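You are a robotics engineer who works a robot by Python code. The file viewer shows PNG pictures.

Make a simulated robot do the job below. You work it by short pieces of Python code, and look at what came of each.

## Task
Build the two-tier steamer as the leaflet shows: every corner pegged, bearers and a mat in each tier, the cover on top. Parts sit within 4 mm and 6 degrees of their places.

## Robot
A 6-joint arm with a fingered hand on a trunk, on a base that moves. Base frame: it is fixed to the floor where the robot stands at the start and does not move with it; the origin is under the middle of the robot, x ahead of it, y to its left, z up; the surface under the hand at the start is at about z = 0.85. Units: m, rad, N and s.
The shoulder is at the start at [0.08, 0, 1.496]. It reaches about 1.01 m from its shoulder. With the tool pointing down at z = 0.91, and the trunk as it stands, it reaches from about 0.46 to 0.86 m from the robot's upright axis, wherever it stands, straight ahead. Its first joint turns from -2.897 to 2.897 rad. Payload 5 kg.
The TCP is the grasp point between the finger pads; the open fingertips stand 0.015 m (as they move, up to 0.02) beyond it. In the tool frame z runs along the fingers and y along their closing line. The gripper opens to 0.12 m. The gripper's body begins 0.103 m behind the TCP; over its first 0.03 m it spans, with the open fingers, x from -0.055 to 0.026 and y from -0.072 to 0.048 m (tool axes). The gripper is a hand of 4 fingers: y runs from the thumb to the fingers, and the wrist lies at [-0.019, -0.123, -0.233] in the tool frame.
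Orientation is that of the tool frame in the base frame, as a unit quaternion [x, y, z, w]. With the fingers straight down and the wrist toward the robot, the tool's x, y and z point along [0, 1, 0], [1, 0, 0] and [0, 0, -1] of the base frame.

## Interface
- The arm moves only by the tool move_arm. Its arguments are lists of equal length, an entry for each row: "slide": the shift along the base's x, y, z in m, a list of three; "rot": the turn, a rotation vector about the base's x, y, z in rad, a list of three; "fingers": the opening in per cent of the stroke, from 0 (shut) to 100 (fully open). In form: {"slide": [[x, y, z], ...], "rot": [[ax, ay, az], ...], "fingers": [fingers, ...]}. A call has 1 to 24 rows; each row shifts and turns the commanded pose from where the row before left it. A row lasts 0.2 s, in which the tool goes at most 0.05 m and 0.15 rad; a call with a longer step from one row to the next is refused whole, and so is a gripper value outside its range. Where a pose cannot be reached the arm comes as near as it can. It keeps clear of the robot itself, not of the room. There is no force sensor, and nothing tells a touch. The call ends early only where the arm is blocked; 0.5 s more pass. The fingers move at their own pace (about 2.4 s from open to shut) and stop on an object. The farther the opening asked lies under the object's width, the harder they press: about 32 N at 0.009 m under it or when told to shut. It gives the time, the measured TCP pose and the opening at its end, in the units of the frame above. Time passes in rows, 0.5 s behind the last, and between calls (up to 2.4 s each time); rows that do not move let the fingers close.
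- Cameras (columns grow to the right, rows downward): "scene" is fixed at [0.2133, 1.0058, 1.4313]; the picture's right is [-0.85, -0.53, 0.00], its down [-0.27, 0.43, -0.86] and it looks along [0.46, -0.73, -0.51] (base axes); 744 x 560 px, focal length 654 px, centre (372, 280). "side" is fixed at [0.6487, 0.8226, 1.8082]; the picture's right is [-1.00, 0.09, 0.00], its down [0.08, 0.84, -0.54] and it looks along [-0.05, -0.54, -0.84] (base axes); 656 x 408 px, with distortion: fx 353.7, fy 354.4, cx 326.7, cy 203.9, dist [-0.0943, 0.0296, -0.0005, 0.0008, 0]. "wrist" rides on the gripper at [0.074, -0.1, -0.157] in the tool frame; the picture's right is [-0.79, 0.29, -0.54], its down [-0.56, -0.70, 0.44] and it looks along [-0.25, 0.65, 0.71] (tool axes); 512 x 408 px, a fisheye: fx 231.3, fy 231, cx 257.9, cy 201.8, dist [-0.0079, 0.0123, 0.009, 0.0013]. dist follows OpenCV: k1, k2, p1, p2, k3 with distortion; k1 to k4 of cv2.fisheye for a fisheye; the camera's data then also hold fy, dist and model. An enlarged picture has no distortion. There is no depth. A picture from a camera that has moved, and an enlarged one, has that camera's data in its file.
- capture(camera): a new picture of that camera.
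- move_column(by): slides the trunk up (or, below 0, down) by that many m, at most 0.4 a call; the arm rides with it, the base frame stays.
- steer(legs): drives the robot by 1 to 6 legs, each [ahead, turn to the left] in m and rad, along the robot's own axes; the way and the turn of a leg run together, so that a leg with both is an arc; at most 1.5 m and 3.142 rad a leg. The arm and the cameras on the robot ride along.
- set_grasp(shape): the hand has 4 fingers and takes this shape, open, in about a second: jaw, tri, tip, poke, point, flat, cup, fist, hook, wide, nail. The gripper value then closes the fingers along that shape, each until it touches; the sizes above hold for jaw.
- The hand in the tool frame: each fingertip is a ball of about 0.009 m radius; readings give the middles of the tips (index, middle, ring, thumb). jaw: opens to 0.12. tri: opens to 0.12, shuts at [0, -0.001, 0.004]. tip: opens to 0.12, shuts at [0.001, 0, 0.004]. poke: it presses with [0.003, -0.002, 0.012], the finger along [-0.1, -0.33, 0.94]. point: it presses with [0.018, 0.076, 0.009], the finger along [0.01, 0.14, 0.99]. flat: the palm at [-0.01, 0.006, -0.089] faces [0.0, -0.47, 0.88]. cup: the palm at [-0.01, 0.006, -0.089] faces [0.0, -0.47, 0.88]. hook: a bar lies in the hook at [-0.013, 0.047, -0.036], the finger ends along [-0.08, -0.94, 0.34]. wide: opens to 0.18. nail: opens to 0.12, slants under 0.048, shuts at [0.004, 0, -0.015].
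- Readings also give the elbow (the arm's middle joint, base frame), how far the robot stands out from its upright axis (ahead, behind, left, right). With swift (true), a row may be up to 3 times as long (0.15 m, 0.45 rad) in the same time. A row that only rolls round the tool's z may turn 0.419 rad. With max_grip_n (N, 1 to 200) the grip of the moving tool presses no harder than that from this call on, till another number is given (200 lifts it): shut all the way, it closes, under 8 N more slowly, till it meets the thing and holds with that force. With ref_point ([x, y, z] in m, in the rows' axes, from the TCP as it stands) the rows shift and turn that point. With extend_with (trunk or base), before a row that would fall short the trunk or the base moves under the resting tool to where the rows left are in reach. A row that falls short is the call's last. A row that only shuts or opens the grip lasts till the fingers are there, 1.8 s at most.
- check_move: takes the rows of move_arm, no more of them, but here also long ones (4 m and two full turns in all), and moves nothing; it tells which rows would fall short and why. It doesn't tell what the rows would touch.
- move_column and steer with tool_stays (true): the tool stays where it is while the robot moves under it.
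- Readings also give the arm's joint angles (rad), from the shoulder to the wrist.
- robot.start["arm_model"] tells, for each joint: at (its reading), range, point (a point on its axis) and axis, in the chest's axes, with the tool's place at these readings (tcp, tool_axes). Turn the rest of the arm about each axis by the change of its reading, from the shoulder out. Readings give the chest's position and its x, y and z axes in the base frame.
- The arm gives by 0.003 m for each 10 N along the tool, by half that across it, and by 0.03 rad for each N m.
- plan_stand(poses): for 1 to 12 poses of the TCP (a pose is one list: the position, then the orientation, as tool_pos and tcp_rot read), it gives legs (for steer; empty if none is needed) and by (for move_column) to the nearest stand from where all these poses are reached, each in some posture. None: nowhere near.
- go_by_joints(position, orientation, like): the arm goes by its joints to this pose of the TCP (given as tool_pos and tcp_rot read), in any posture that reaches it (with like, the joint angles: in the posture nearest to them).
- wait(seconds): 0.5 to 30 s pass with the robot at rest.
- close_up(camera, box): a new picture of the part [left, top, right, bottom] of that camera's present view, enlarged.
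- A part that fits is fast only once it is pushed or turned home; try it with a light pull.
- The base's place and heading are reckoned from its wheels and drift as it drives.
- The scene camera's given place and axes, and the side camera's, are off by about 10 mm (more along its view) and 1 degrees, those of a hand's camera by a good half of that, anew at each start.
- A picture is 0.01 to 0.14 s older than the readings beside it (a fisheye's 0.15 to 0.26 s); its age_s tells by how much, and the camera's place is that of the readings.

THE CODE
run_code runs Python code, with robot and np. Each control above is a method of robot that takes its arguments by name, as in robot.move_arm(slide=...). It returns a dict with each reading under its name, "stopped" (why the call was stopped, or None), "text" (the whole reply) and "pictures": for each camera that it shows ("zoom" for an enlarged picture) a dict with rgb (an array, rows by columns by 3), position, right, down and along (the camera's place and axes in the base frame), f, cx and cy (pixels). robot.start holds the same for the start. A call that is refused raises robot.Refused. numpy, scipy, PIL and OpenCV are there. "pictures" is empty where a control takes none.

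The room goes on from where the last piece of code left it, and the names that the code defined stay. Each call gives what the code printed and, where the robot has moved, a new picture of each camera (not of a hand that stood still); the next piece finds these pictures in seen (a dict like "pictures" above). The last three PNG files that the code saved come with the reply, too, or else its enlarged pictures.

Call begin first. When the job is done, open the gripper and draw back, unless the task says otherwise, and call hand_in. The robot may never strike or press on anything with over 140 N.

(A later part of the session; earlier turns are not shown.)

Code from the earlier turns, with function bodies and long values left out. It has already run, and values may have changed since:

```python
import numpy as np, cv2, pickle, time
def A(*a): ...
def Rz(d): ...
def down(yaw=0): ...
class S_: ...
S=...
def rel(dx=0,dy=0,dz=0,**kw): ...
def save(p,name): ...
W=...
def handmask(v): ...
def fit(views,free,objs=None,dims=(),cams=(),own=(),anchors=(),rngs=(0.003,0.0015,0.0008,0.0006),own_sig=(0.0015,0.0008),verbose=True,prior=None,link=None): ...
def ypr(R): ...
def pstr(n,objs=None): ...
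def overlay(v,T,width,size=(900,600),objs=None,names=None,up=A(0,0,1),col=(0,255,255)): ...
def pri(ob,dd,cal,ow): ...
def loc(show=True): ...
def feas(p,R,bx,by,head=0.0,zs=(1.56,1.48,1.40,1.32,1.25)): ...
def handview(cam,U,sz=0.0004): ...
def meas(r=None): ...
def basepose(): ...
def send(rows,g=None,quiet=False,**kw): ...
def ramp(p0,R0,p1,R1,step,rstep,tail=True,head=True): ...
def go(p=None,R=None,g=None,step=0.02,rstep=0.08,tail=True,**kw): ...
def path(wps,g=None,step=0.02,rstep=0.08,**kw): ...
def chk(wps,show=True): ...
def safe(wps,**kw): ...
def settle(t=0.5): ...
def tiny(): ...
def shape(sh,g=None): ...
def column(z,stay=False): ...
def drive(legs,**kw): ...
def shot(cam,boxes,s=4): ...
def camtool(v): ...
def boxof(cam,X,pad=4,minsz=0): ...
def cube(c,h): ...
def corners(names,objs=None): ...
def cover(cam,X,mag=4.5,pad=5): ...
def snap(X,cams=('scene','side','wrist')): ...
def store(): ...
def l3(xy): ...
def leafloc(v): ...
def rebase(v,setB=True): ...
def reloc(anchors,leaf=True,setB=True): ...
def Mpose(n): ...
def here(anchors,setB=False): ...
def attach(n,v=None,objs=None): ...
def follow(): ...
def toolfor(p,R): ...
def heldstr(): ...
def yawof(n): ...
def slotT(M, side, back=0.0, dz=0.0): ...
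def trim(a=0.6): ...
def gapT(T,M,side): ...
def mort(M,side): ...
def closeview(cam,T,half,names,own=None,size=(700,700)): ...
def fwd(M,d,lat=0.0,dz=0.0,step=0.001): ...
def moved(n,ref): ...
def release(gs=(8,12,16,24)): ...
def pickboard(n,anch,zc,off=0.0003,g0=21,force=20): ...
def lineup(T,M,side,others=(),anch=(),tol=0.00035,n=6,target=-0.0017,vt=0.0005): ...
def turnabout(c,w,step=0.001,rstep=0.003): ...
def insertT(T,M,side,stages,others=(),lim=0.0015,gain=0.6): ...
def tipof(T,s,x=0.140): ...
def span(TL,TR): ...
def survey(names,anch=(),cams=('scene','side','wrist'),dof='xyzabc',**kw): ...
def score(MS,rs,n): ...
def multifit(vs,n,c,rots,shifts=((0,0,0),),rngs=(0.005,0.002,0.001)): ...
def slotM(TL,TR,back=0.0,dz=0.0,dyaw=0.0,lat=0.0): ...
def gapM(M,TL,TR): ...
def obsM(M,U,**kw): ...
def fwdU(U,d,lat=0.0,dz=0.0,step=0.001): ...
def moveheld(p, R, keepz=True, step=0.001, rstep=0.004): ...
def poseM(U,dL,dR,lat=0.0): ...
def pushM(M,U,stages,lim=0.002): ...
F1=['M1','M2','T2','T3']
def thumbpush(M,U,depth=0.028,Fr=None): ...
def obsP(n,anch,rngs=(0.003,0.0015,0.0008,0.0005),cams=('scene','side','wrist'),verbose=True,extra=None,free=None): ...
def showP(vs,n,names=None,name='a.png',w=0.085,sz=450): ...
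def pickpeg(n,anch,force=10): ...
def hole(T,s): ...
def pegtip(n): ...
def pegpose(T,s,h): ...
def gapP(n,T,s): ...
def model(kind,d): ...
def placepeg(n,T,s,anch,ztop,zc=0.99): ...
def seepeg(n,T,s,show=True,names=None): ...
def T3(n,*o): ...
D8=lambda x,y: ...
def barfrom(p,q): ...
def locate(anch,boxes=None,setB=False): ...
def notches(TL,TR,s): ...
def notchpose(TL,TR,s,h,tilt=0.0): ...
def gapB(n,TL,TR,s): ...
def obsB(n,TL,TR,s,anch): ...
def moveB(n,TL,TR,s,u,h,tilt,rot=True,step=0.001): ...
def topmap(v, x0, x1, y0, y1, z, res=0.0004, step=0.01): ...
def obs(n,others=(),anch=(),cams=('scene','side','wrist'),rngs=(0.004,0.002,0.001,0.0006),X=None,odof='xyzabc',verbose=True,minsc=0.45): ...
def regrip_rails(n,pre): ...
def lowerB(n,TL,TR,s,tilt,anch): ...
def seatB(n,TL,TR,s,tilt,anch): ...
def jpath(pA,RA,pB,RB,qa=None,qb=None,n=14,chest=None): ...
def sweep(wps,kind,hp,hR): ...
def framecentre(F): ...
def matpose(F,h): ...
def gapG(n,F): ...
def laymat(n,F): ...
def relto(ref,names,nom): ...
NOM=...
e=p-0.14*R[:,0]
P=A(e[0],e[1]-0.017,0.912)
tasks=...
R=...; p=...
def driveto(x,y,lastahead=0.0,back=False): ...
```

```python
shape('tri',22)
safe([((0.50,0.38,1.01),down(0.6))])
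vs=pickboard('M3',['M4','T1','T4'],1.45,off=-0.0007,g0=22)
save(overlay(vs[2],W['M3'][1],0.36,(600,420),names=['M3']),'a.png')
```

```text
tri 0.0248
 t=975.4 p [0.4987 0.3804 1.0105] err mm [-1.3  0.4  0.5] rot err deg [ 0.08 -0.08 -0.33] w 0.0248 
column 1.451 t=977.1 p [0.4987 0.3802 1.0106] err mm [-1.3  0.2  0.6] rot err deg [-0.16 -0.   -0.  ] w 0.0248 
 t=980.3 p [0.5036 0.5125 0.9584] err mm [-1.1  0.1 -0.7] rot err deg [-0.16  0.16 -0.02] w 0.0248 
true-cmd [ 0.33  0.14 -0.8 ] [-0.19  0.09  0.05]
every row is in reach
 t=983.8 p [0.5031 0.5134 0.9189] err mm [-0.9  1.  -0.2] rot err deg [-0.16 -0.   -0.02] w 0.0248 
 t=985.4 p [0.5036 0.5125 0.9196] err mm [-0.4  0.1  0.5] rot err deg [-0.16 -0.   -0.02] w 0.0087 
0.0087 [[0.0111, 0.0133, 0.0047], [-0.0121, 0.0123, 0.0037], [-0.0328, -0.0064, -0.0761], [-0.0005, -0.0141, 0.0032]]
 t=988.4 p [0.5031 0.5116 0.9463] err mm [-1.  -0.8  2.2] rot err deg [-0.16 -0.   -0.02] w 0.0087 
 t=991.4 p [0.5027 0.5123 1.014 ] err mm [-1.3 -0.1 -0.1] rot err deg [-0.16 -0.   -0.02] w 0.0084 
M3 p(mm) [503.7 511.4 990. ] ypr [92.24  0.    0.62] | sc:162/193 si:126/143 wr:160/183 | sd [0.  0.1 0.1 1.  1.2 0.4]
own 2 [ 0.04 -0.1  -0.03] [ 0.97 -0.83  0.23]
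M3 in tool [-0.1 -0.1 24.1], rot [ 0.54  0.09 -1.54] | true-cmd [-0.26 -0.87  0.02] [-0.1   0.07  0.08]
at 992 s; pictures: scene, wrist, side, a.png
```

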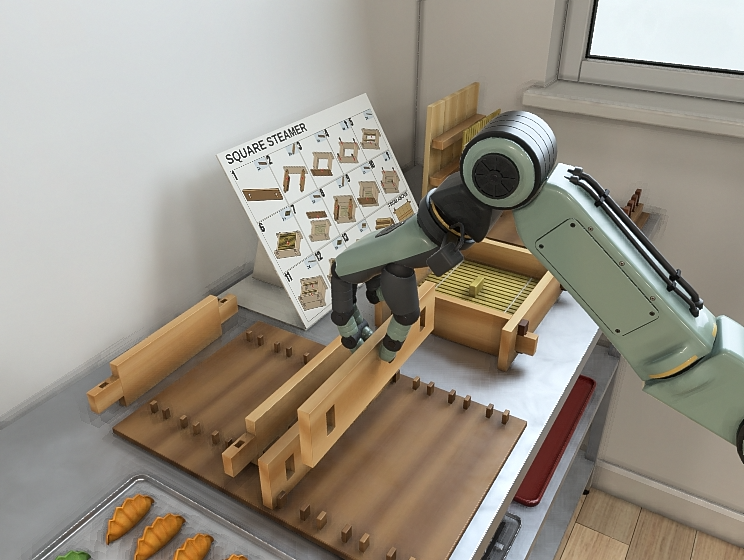

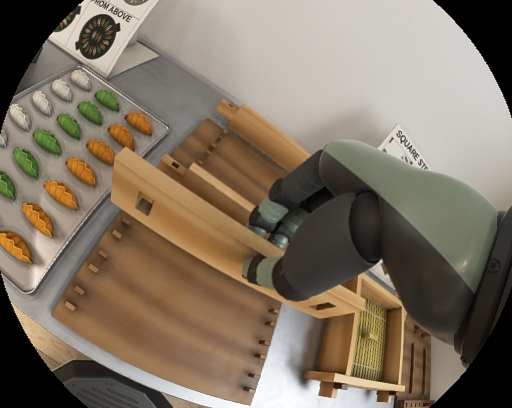

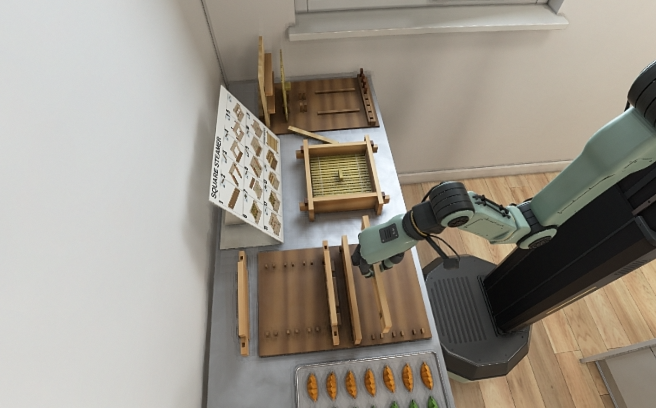

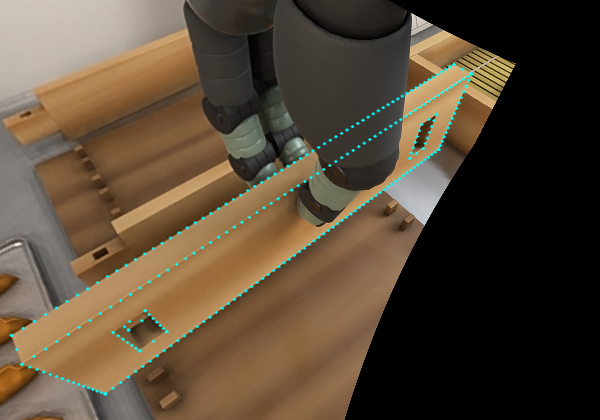

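```python
def stackpose(n,h): 
    k,p,R=W[n]; return p+A(0,0,0.070+h),Rz(yawof(n))
def gapS(n,m):
    k,p,R=W[m]; Rb=Rz(yawof(m)%180-90); k,q,Q=W[n]; ax=Q[:,0]*np.sign(Q[:,0]@Rb[:,1]); b=q-0.035*Q[:,2]-(p+A(0,0,0.035))
    eL=Rb.T@(b+0.14*ax); eR=Rb.T@(b-0.14*ax); up=Rb.T@Q[:,2]
    print('%s on %s: left end x %.2f h %.2f | right end x %.2f h %.2f | along %.2f | lean %.2f'%(n,m,eL[0]*1000,eL[2]*1000,eR[0]*1000,eR[2]*1000,(eL[1]+eR[1])*500,np.degrees(up[0]))); return eL,eR
trim(0.6)
tp,tR=toolfor(*stackpose('M1',0.012))
safe([((0.56,0.30,1.014),tR),((tp[0]-0.01,tp[1],1.01),tR),(tp,tR)],step=0.015)
def obsS(n,m,anch):
    vs=obs(n,anch=anch,X=corners([n,m]),verbose=False); print('   ',heldstr(),'dev',np.round(S.dev[0]*1000,1)); return vs,gapS(n,m)
vs,g=obsS('M3','M1',F1); trim(0.7)
for i in range(4):
    go(*toolfor(*stackpose('M1',0.002)),step=0.002,rstep=0.004,quiet=True); vs,g=obsS('M3','M1',F1); trim(0.5)
    if max(abs(g[0][0]),abs(g[1][0]))<0.0007 and abs(g[0][1]+g[1][1])<0.0012: break
save(overlay(vs[0],W['M3'][1],0.3,(600,450),names=['M3','M1']),'a.png')
```

```text
t=1000.1 p [0.6462 0.1344 0.9908] err mm [-1.1  0.1  0.4] rot err deg [ 0.09  0.06 -0.5 ] w 0.0086 
    M3 in tool [-0.6  0.  24.2], rot [ 0.37 -0.35 -0.77] dev [-0.6 -0.4  0.8]
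M3 on M1: left end x 2.70 h 11.63 | right end x -3.34 h 13.97 | along -1.15 | lean -0.25
    M3 in tool [-0.3 -0.  24.2], rot [ 0.26  0.09 -1.61] dev [ 0.5 -0.1 -0.2]
M3 on M1: left end x -2.43 h 2.83 | right end x 3.16 h 0.75 | along 0.48 | lean 0.04
    M3 in tool [-0.3  0.2 24.4], rot [-0.91 -0.11 -1.04] dev [ 0.7 -0.2 -0.9]
M3 on M1: left end x 2.58 h 1.47 | right end x 0.46 h 0.37 | along 0.08 | lean -1.07
    M3 in tool [-0.3  0.3 24.4], rot [-0.94 -0.12 -1.01] dev [ 0.4 -0.2 -0.5]
M3 on M1: left end x 1.83 h 0.85 | right end x -0.45 h 2.19 | along -0.43 | lean -0.27
    M3 in tool [-0.4  0.2 24.4], rot [-0.93 -0.1  -1.02] dev [0.9 1.3 0.5]
M3 on M1: left end x 0.78 h 2.84 | right end x 1.12 h 2.06 | along 1.38 | lean -0.03
at 1009 s; pictures: scene, wrist, side, a.png
```

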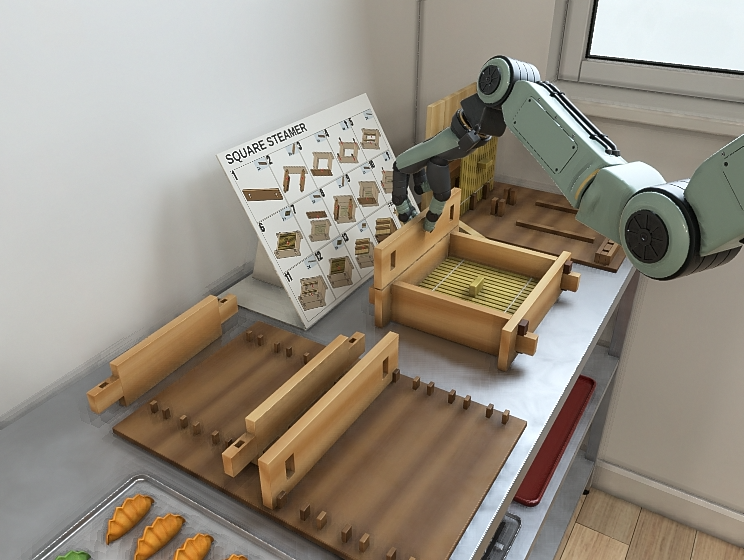

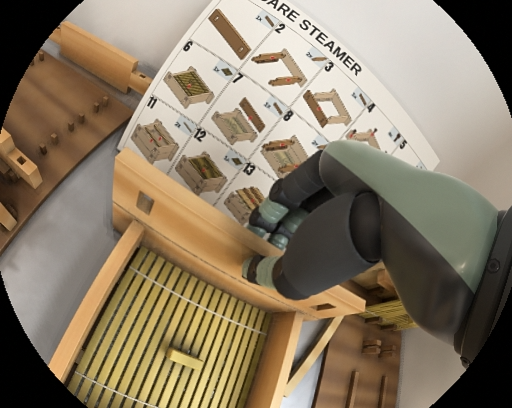

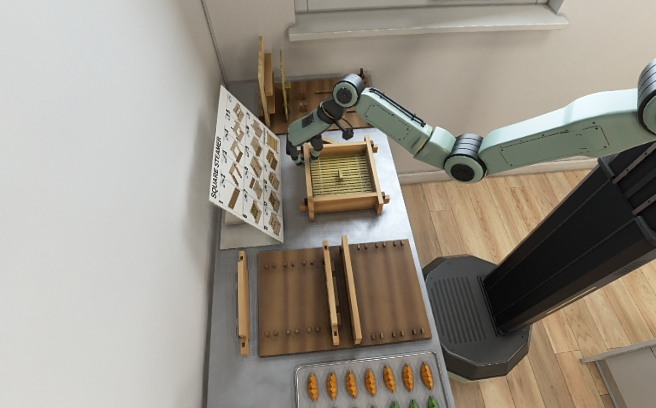

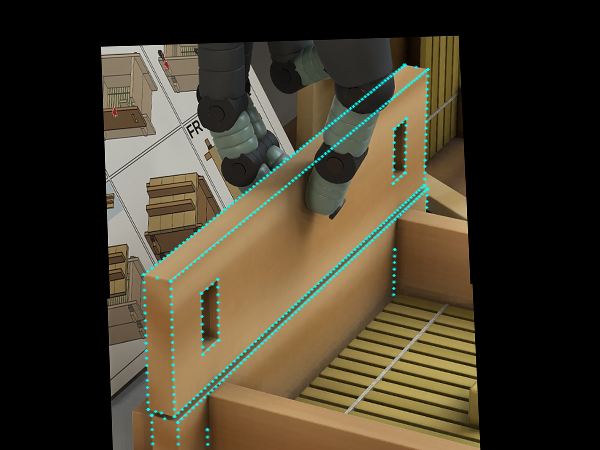

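```python
rel(-0.0009,-0.0008,-0.0015,step=0.001,tail=False,quiet=True); vs,g=obsS('M3','M1',F1)
for i in range(3):
    ex=(g[0][0]+g[1][0])/2; ey=(g[0][1]+g[1][1])/2; h=(g[0][2]+g[1][2])/2
    if abs(ex+0.0002)<0.0005 and abs(ey)<0.0005: break
    rel(-0.8*(ex+0.0002),-0.8*ey,0.0009-h,step=0.001,tail=False,quiet=True); vs,g=obsS('M3','M1',F1)
h=(g[0][2]+g[1][2])/2
rel(0,0,-h-0.0007,step=0.001,tail=False,quiet=True); vs,g=obsS('M3','M1',F1); tiny()
```

```text
M3 in tool [-0.5  0.1 24.5], rot [-0.66 -0.61 -0.95] dev [-1.   0.3  0.7]
M3 on M1: left end x -1.69 h 0.55 | right end x -1.70 h 2.22 | along -0.21 | lean 0.26
    M3 in tool [-0.7 -0.1 24.1], rot [-0.65 -0.18 -1.4 ] dev [-1.2  0.   0.4]
M3 on M1: left end x -2.51 h 1.14 | right end x 0.51 h 0.95 | along -0.29 | lean 0.31
    M3 in tool [-0.1  0.1 24.4], rot [-0.63 -0.17 -1.84] dev [-0.8  0.1  0.2]
M3 on M1: left end x -1.90 h 0.53 | right end x 2.42 h 0.13 | along 0.62 | lean 0.28
    M3 in tool [-0.   0.1 24.5], rot [-0.65  0.03 -1.88] dev [-1.1 -0.2  0.2]
M3 on M1: left end x -2.62 h 1.50 | right end x 1.85 h 0.12 | along 0.08 | lean 0.30
    M3 in tool [-0.1  0.1 24.5], rot [-0.58 -0.16 -1.86] dev [-1.5  0.6  1.1]
M3 on M1: left end x -3.01 h 0.46 | right end x 1.44 h -0.06 | along 0.64 | lean 0.37
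at 1015 s; pictures: scene, wrist, side, t.png
```

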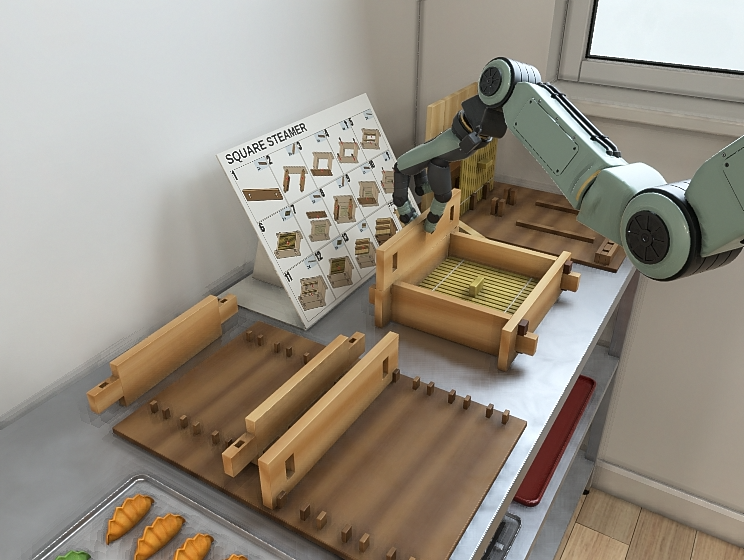

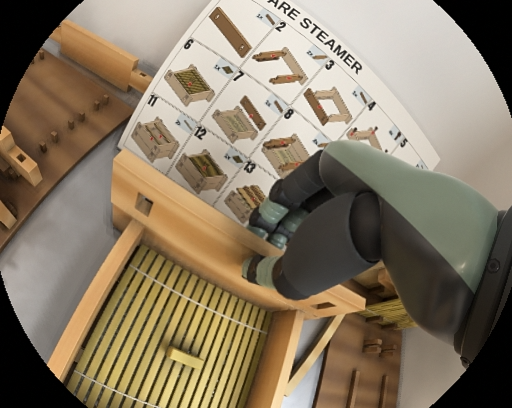

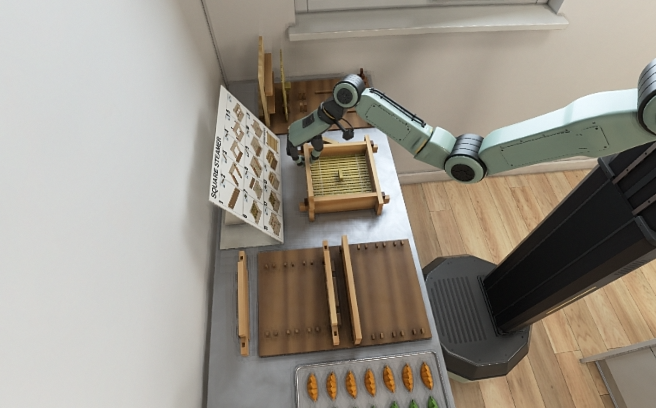

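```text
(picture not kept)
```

```python
import inspect
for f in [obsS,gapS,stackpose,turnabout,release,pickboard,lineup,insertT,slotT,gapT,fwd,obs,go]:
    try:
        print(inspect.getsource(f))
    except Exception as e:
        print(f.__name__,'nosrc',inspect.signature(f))
print(S.p,ypr(S.R),S.g,S.held)
vs,g=obsS('M3','M1',F1)
```

```text
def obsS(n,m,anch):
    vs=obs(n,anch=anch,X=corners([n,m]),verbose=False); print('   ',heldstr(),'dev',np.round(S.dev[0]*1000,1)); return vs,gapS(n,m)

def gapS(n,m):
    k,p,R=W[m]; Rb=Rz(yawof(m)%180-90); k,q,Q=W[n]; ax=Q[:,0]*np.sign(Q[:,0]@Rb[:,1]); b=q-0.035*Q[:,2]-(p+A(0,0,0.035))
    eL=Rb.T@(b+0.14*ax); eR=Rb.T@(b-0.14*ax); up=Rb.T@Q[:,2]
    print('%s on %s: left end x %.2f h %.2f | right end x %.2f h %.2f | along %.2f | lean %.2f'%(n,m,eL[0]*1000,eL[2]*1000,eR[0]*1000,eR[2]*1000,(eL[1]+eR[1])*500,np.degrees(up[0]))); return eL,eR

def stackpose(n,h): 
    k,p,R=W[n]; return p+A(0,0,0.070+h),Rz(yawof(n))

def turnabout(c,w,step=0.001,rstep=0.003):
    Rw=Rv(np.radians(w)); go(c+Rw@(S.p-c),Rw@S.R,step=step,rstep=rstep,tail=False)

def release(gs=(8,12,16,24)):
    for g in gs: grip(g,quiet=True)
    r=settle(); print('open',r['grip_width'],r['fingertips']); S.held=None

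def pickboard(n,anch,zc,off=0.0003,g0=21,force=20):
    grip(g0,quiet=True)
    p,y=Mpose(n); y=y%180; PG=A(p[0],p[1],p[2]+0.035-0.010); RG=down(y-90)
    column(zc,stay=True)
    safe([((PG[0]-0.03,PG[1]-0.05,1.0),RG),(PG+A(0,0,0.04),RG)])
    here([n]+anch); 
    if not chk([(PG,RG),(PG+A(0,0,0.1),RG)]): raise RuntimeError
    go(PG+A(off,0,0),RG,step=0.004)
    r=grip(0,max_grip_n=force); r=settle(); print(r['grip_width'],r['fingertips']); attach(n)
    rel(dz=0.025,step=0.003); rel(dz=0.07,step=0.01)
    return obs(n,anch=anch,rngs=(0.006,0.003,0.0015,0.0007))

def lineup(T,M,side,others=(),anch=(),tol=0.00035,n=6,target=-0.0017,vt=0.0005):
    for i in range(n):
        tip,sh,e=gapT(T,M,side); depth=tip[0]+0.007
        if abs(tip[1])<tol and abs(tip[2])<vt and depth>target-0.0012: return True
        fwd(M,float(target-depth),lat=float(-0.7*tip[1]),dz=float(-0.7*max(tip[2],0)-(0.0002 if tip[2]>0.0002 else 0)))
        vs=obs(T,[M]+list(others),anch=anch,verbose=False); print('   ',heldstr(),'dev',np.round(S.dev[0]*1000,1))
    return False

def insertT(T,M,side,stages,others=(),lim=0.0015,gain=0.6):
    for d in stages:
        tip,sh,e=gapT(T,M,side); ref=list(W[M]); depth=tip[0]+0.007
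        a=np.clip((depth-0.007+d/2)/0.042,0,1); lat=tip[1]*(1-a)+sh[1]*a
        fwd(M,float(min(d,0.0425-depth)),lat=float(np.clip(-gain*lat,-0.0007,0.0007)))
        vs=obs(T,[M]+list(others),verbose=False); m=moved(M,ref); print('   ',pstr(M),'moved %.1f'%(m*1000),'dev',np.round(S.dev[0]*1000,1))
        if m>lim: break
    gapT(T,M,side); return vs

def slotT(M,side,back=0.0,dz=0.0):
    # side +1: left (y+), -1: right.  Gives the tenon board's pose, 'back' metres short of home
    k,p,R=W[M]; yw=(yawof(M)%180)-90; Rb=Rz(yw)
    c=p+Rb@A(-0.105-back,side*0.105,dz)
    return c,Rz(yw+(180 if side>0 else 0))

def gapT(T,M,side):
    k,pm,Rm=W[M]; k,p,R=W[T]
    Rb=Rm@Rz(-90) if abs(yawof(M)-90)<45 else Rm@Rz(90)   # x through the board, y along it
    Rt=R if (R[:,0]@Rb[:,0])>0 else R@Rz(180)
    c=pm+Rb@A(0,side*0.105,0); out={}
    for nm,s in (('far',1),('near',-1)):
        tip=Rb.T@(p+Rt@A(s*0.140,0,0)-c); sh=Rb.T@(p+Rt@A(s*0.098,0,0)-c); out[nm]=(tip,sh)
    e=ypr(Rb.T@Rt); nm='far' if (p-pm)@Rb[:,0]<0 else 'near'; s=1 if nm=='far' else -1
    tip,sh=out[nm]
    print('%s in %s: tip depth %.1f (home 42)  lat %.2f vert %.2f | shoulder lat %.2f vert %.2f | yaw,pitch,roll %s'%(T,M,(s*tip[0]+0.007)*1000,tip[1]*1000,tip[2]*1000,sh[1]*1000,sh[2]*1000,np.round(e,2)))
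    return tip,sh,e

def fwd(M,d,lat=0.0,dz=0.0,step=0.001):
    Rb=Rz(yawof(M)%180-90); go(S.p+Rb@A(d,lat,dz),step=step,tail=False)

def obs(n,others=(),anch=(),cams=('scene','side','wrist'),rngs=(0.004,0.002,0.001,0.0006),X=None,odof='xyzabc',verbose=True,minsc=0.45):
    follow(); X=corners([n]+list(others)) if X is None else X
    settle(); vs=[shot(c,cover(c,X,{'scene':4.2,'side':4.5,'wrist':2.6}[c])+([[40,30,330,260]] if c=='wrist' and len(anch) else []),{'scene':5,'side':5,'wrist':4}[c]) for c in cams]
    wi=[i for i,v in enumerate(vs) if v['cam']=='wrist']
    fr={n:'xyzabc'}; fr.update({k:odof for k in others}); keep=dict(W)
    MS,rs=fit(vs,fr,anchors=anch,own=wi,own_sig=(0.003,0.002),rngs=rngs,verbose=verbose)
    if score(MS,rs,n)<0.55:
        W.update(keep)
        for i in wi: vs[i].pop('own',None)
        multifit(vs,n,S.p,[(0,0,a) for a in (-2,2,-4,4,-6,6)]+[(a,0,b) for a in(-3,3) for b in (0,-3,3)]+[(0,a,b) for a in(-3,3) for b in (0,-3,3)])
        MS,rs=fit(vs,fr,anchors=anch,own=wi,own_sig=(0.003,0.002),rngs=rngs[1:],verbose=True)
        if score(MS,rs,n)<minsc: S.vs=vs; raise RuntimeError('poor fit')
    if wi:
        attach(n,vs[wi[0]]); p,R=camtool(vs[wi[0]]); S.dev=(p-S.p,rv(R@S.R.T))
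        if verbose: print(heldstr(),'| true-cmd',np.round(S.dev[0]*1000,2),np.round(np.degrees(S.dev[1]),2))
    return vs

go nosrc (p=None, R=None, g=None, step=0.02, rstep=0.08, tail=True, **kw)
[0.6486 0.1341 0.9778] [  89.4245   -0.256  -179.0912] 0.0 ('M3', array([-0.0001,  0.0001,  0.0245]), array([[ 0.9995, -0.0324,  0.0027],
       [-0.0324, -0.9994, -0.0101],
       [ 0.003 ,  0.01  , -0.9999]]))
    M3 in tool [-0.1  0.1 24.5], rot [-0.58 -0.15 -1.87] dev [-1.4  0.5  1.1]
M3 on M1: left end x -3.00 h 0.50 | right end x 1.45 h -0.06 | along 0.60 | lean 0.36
at 1015 s; pictures: scene, wrist, side, 2160_zoom.png, 2161_zoom.png, 2162_zoom.png
```

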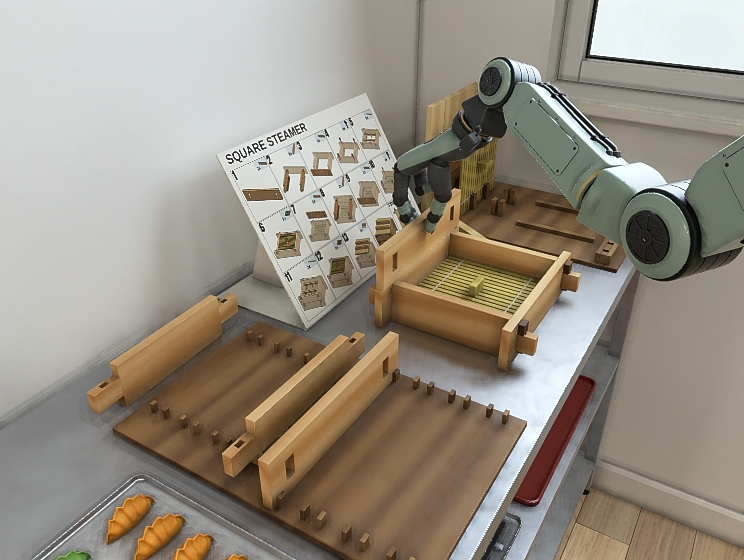

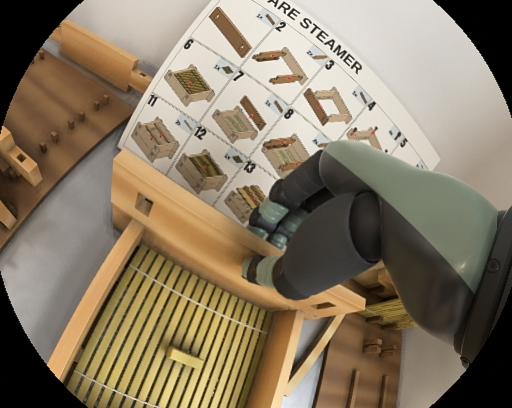

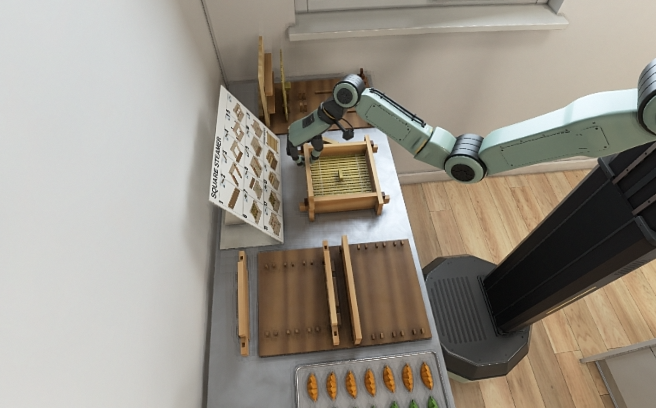

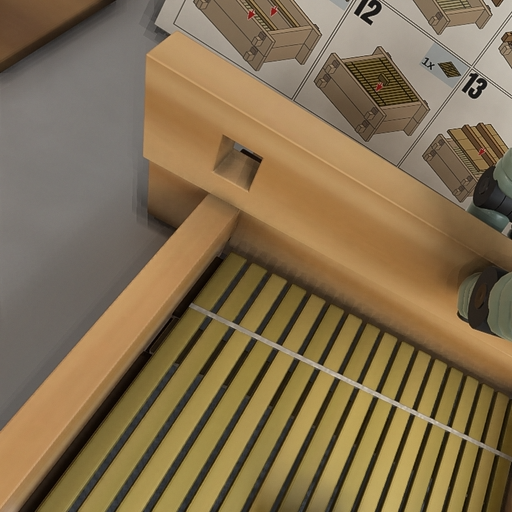

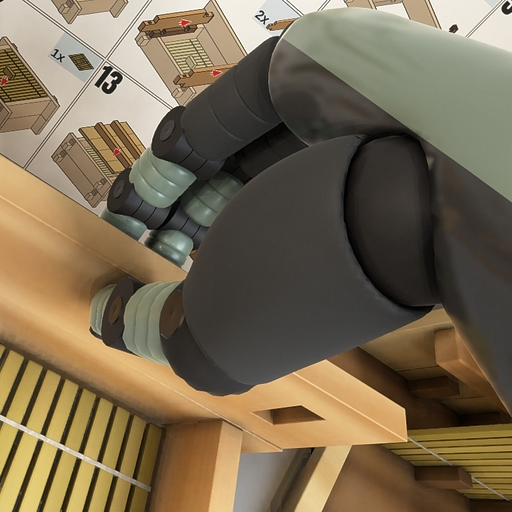

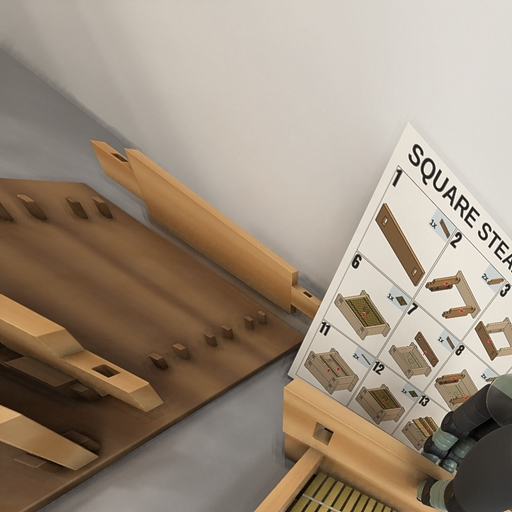

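```python
Rw=Rz(-0.9); c=W['M3'][1]
go(c+Rw@(S.p-c)+A(0.0005,-0.0004,0.0),Rw@S.R,step=0.001,rstep=0.003,tail=False)
vs,g=obsS('M3','M1',F1); tiny()
```

```text
t=1016.7 p [0.6487 0.134  0.9776] err mm [-0.4  0.3 -0.2] rot err deg [0.06 0.06 0.29] w 0.0076 
    M3 in tool [ 0.1  0.  24.3], rot [-0.12 -0.2  -1.26] dev [-0.  -0.1  1.1]
M3 on M1: left end x 1.22 h 0.49 | right end x 0.34 h 0.15 | along -0.19 | lean 0.83
at 1017 s; pictures: scene, wrist, side, t.png
```

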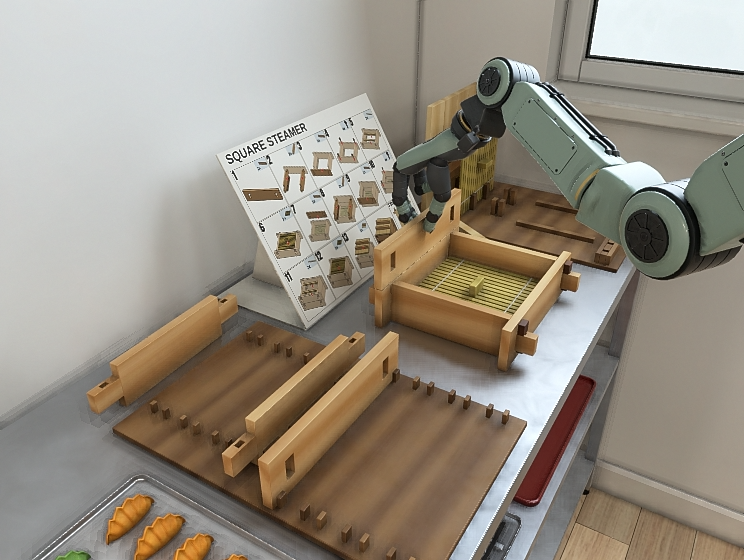

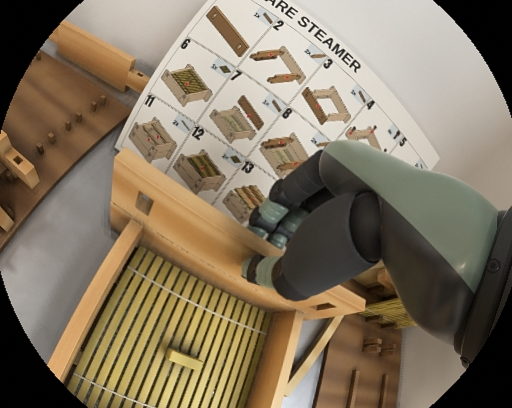

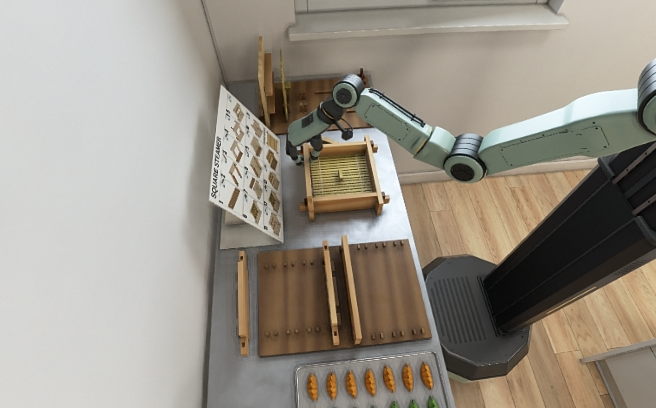

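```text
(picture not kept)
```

```python
go(S.p+A(-0.0011,0,-0.0003),S.R,step=0.001,rstep=0.003,tail=False)
vs,g=obsS('M3','M1',F1); tiny()
```

```text
t=1017.7 p [0.6488 0.1335 0.9785] err mm [ 0.8 -0.2  1. ] rot err deg [0.07 0.06 0.45] w 0.0076 
    M3 in tool [ 0.1 -0.1 24.4], rot [ 0.   -0.17 -1.34] dev [ 0.3 -0.5  1.2]
M3 on M1: left end x 0.14 h 0.15 | right end x -0.27 h 0.04 | along -0.71 | lean 0.85
at 1018 s; pictures: scene, wrist, side, t.png
```

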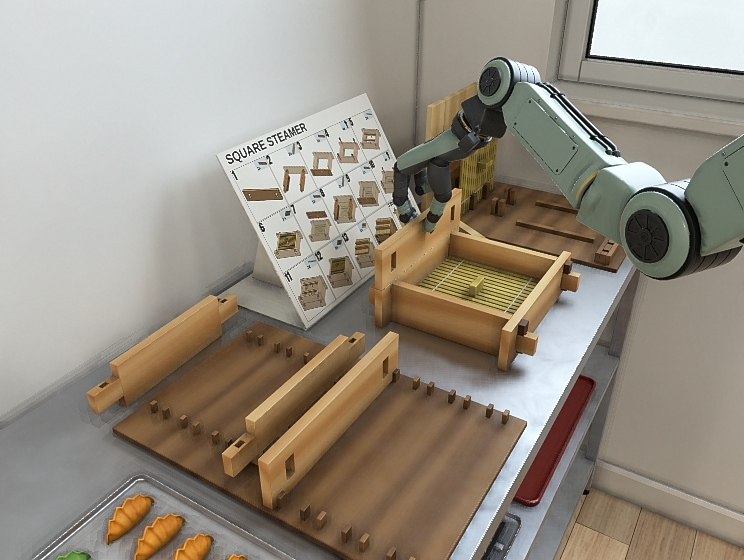

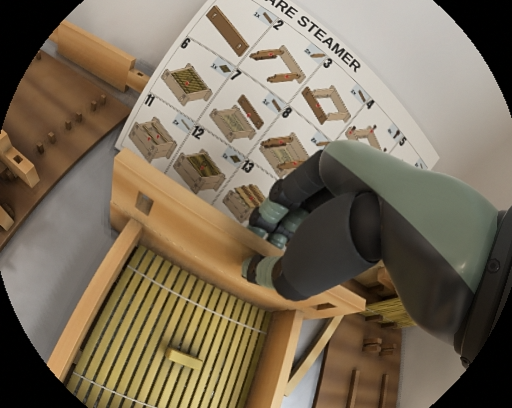

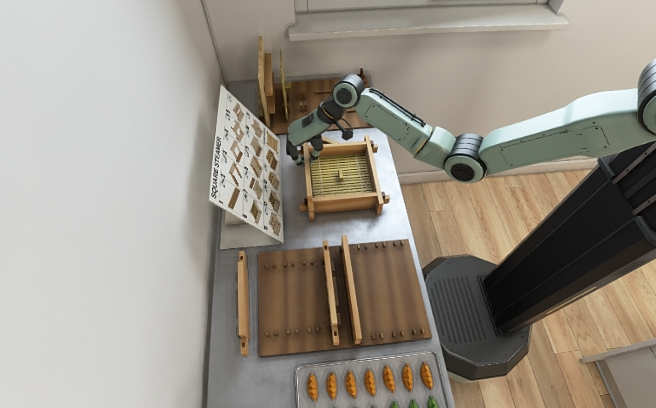

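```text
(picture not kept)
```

```python
release()
rel(dz=0.03,step=0.003); rel(dz=0.03,step=0.01)
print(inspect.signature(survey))
vs=survey(['M3']+F1)
gapS('M3','M1'); store(); tiny()
```

```text
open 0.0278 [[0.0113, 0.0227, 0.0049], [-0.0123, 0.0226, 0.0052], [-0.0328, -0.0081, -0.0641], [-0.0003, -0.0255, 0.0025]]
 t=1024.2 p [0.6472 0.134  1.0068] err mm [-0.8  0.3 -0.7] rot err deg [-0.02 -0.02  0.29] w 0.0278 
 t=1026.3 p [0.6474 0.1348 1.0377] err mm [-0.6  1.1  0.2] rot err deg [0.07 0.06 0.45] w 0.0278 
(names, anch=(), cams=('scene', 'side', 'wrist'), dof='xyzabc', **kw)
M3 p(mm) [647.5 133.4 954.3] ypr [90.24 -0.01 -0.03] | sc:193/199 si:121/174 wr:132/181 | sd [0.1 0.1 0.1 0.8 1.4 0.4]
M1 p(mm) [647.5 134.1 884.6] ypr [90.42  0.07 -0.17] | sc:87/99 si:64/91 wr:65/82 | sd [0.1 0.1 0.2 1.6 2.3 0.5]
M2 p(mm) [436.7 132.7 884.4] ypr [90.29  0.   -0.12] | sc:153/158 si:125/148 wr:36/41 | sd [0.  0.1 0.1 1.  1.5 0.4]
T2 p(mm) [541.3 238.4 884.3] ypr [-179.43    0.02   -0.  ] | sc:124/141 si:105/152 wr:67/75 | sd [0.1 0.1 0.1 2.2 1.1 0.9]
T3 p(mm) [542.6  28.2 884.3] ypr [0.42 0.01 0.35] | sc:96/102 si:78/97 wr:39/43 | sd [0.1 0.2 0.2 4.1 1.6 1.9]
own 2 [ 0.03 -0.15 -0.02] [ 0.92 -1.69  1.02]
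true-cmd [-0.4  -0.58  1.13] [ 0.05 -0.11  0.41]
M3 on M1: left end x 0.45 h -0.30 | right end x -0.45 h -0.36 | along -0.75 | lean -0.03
at 1027 s; pictures: scene, wrist, side, t.png
```

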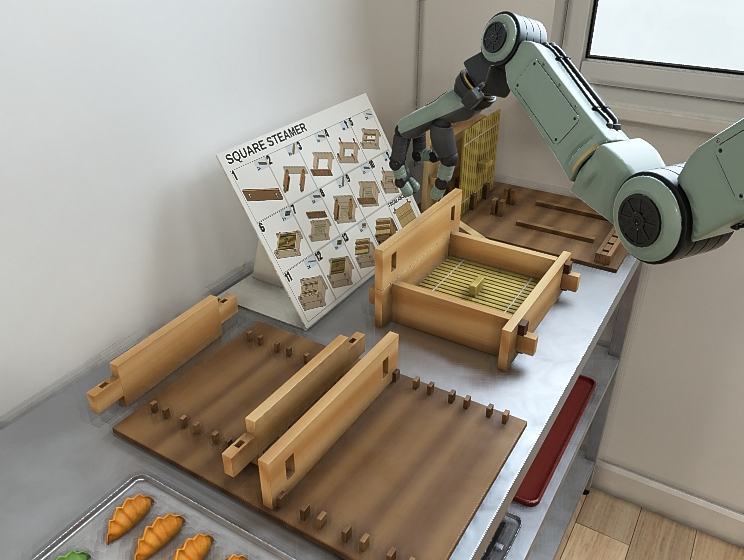

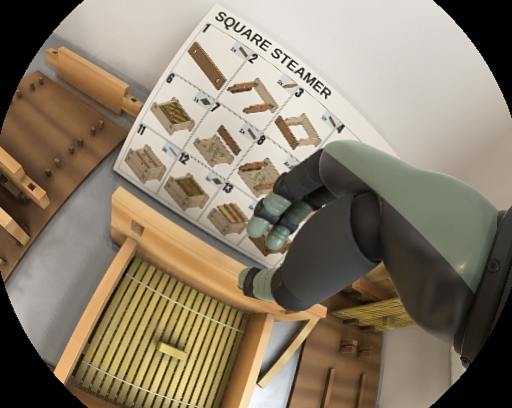

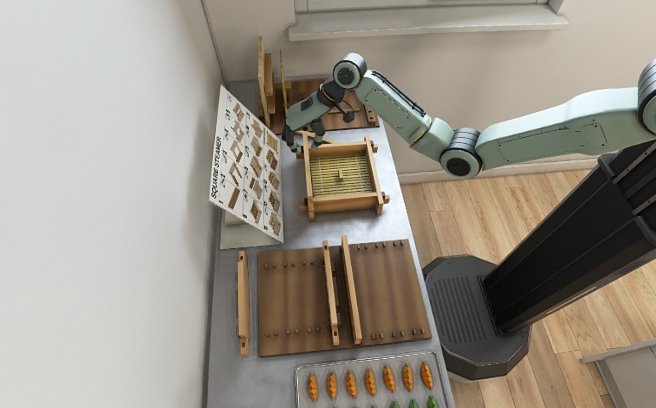

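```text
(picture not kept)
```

```python
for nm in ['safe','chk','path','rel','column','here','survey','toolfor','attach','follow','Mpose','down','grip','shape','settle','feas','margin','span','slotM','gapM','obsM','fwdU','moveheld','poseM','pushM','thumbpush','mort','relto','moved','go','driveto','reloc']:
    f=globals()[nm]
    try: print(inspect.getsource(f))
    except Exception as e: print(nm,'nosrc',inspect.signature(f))
for n in W: print(pstr(n))
```

```text
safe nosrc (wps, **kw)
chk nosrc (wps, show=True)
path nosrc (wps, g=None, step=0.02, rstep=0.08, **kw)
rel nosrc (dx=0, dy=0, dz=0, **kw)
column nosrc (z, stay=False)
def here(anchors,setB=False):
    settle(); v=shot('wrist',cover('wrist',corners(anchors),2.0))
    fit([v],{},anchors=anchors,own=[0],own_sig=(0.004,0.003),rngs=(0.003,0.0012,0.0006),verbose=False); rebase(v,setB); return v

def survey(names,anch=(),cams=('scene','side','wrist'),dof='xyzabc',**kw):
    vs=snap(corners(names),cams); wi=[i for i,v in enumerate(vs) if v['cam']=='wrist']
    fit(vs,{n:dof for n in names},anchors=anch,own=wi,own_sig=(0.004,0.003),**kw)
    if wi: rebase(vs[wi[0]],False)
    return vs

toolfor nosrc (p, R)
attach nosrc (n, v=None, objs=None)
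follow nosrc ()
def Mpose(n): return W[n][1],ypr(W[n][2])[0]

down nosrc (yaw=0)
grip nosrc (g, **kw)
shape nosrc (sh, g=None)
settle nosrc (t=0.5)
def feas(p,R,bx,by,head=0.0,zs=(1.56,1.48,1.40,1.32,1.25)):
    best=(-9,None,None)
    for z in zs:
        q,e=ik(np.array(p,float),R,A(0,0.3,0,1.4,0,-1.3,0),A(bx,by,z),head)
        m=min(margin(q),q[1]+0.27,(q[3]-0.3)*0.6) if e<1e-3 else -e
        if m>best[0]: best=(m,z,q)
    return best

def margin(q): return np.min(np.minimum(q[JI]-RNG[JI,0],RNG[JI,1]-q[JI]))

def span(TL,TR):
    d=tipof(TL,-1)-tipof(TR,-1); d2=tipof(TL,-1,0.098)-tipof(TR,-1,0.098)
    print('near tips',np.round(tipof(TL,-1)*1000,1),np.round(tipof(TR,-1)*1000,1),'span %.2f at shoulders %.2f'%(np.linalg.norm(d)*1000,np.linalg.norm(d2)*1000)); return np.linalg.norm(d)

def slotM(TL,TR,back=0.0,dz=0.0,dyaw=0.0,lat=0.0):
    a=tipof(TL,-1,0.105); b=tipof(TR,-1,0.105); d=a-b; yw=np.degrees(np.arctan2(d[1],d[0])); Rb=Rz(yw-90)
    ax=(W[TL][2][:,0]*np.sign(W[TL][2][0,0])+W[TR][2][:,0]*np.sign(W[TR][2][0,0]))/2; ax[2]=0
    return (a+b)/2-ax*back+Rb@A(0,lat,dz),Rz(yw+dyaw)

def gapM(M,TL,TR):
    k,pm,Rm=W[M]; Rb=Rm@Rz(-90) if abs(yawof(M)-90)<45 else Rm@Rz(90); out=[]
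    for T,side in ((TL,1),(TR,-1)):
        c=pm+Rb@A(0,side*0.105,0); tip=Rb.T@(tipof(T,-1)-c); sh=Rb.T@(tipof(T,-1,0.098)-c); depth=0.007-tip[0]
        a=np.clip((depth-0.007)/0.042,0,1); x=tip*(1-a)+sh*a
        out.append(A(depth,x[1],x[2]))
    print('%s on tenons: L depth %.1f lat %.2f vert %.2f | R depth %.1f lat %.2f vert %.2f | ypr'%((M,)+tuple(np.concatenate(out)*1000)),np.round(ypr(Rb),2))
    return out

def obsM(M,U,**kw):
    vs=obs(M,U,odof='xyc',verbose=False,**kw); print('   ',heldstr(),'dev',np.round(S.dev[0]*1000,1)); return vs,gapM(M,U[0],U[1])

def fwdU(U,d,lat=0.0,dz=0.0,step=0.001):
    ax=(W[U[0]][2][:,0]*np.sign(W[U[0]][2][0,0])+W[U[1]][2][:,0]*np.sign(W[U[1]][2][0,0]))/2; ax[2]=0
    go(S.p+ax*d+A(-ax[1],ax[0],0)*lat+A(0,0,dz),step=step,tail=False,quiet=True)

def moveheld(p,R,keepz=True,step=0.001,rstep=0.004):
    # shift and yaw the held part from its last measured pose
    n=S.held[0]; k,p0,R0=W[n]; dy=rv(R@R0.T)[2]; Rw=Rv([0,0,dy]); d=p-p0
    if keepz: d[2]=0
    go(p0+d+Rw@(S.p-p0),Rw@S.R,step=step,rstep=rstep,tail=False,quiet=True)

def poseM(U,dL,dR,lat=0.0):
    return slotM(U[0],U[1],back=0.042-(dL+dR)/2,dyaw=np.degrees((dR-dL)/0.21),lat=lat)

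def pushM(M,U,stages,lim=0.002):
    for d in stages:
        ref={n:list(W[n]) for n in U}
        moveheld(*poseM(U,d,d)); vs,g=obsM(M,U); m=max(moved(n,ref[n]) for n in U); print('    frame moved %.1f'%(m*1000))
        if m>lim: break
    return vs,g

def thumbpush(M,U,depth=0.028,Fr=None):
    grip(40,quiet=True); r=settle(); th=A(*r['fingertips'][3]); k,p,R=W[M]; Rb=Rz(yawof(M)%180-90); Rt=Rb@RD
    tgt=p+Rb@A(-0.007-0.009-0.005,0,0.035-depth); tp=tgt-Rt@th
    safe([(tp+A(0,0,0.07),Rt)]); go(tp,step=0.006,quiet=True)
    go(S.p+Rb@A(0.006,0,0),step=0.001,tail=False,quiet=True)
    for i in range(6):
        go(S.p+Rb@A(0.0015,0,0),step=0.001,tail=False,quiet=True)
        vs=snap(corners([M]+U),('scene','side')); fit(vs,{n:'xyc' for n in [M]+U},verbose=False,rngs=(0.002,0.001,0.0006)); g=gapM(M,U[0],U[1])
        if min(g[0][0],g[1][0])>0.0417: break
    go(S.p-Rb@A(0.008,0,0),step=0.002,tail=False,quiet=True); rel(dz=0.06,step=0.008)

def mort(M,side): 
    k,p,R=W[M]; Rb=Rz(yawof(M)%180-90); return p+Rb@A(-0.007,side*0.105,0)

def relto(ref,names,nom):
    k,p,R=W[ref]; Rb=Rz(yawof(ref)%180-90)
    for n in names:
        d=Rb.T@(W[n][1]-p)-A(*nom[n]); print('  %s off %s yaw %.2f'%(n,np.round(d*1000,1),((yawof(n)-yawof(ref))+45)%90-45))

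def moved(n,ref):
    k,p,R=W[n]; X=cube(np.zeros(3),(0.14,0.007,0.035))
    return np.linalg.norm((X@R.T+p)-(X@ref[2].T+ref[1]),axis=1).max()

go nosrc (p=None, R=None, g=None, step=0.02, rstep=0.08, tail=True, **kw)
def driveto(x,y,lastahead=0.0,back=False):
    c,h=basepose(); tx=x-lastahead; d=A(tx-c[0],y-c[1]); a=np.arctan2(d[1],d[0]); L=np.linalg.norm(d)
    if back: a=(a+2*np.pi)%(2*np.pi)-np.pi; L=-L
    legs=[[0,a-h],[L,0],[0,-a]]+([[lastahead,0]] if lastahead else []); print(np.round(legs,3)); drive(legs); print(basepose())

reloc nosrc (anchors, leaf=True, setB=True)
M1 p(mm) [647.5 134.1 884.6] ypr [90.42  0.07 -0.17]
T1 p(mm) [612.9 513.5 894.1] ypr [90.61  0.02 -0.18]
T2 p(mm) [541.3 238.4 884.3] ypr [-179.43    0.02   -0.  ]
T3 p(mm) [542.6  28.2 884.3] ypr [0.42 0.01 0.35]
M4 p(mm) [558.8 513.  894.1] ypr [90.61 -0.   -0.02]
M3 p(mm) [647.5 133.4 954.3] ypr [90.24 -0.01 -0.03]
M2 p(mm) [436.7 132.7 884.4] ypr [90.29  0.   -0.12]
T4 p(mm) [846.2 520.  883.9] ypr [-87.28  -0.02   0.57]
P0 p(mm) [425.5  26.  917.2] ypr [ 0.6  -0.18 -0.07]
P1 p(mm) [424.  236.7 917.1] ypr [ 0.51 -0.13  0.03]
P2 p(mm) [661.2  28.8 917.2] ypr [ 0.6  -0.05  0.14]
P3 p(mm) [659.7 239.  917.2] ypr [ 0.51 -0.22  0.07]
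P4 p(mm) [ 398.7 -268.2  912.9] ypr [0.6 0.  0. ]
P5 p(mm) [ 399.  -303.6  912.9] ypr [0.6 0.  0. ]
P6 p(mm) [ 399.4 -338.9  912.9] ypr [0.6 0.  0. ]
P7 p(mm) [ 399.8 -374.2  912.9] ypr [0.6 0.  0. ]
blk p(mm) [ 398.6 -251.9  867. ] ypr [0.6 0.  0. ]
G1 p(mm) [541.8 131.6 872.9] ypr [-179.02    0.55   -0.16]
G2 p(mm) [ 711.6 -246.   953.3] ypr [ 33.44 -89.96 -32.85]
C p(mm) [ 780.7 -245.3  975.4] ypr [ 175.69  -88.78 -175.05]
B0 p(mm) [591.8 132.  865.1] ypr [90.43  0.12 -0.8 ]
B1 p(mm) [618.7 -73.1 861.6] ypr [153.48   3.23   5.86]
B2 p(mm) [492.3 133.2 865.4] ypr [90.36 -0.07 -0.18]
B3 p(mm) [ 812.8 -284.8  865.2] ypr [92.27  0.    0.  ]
at 1027 s; pictures: none, as the robot has not moved
```

```python
safe([((0.60,0.37,1.05),down(0))])
vs=pickboard('T1',['M4','T4'],1.43); store(); tiny()
```

```text
t=1030.9 p [0.5989 0.3707 1.05  ] err mm [-1.1  0.7  0. ] rot err deg [-0.08  0.41 -0.54] w 0.0278 
column 1.431 t=1032.3 p [0.5987 0.3706 1.0503] err mm [-1.3  0.6  0.3] rot err deg [-0.08  0.41 -0.54] w 0.0257 
 t=1035.8 p [0.6118 0.5135 0.959 ] err mm [-1.1 -0.  -0.1] rot err deg [-0.16  0.49 -0.18] w 0.0257 
true-cmd [ 0.11 -0.47 -0.44] [-0.24  0.4  -0.18]
every row is in reach
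 t=1039.2 p [0.6124 0.5146 0.9186] err mm [-0.8  1.1 -0.5] rot err deg [-0.    0.16 -0.18] w 0.0257 
 t=1040.7 p [0.6125 0.5146 0.9184] err mm [-0.7  1.1 -0.7] rot err deg [ 0.08  0.08 -0.34] w 0.0079 
0.0078 [[0.011, 0.0121, 0.0042], [-0.0117, 0.0112, 0.0035], [-0.033, -0.0074, -0.0749], [-0.0007, -0.0153, 0.0027]]
 t=1043.8 p [0.6129 0.5139 0.9438] err mm [-0.3  0.4 -0.3] rot err deg [ 0.08  0.08 -0.18] w 0.0078 
 t=1046.6 p [0.6117 0.5134 1.0148] err mm [-1.5 -0.1  0.7] rot err deg [ 0.08  0.08 -0.18] w 0.0078 
T1 p(mm) [611.6 512.3 989.5] ypr [91.07  0.59  0.53] | sc:146/167 si:87/113 wr:130/153 | sd [0.1 0.1 0.1 0.8 1.9 0.5]
own 2 [ 0.02 -0.08 -0.01] [ 1.36 -0.79  0.28]
T1 in tool [-1.1 -1.5 24.3], rot [ 0.54 -0.63 -0.62] | true-cmd [-0.17 -0.16 -0.32] [ 0.04 -0.02 -0.17]
at 1047 s; pictures: scene, wrist, side, t.png
```

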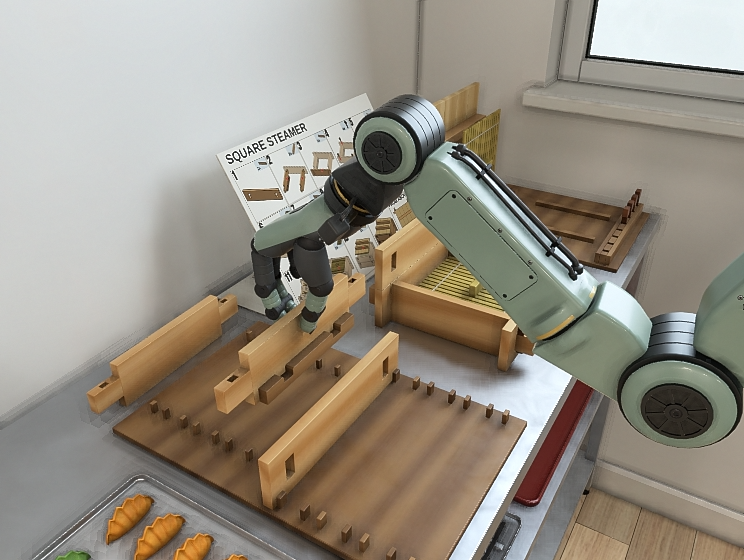

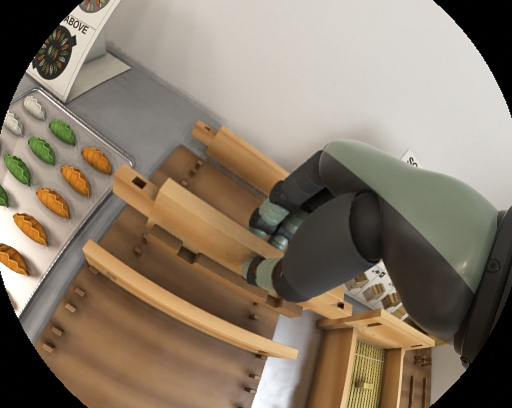

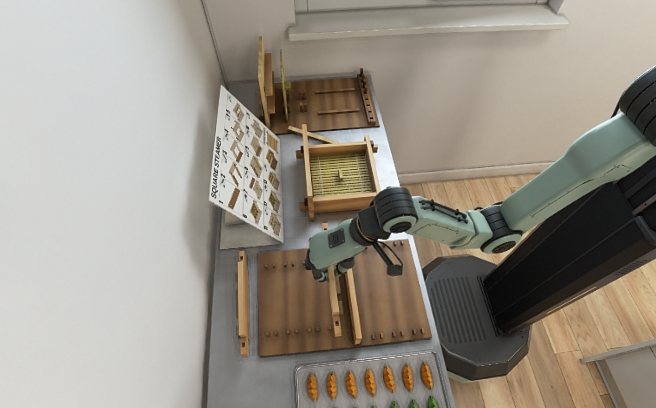

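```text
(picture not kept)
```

```python
rel(dz=0.04,step=0.01)
column(1.555,stay=True)
p,R=slotT('M3',-1,back=0.052,dz=0.012); tp,tR=toolfor(p,R); print(tp,ypr(tR),ypr(R))
wps=[((0.54,0.36,1.06),down(-20)),((0.51,0.16,1.06),down(-70)),((tp[0]-0.005,tp[1],1.06),tR)]
print(chk(wps+[(tp,tR),(tp+A(0.052,0,-0.012),tR)]))
```

```text
t=1049.5 p [0.612  0.5142 1.0568] err mm [-1.2  0.7  2.7] rot err deg [-0.    0.16 -0.18] w 0.0075 
column 1.552 t=1051.8 p [0.6121 0.5138 1.0563] err mm [-1.1  0.3  2.2] rot err deg [-0.    0.16 -0.18] w 0.0067 
[0.4917 0.0264 0.9906] [ -0.3828  -0.6331 179.4614] [0.2378 0.     0.    ]
every row is in reach
True
at 1052 s; pictures: scene, wrist, side
```

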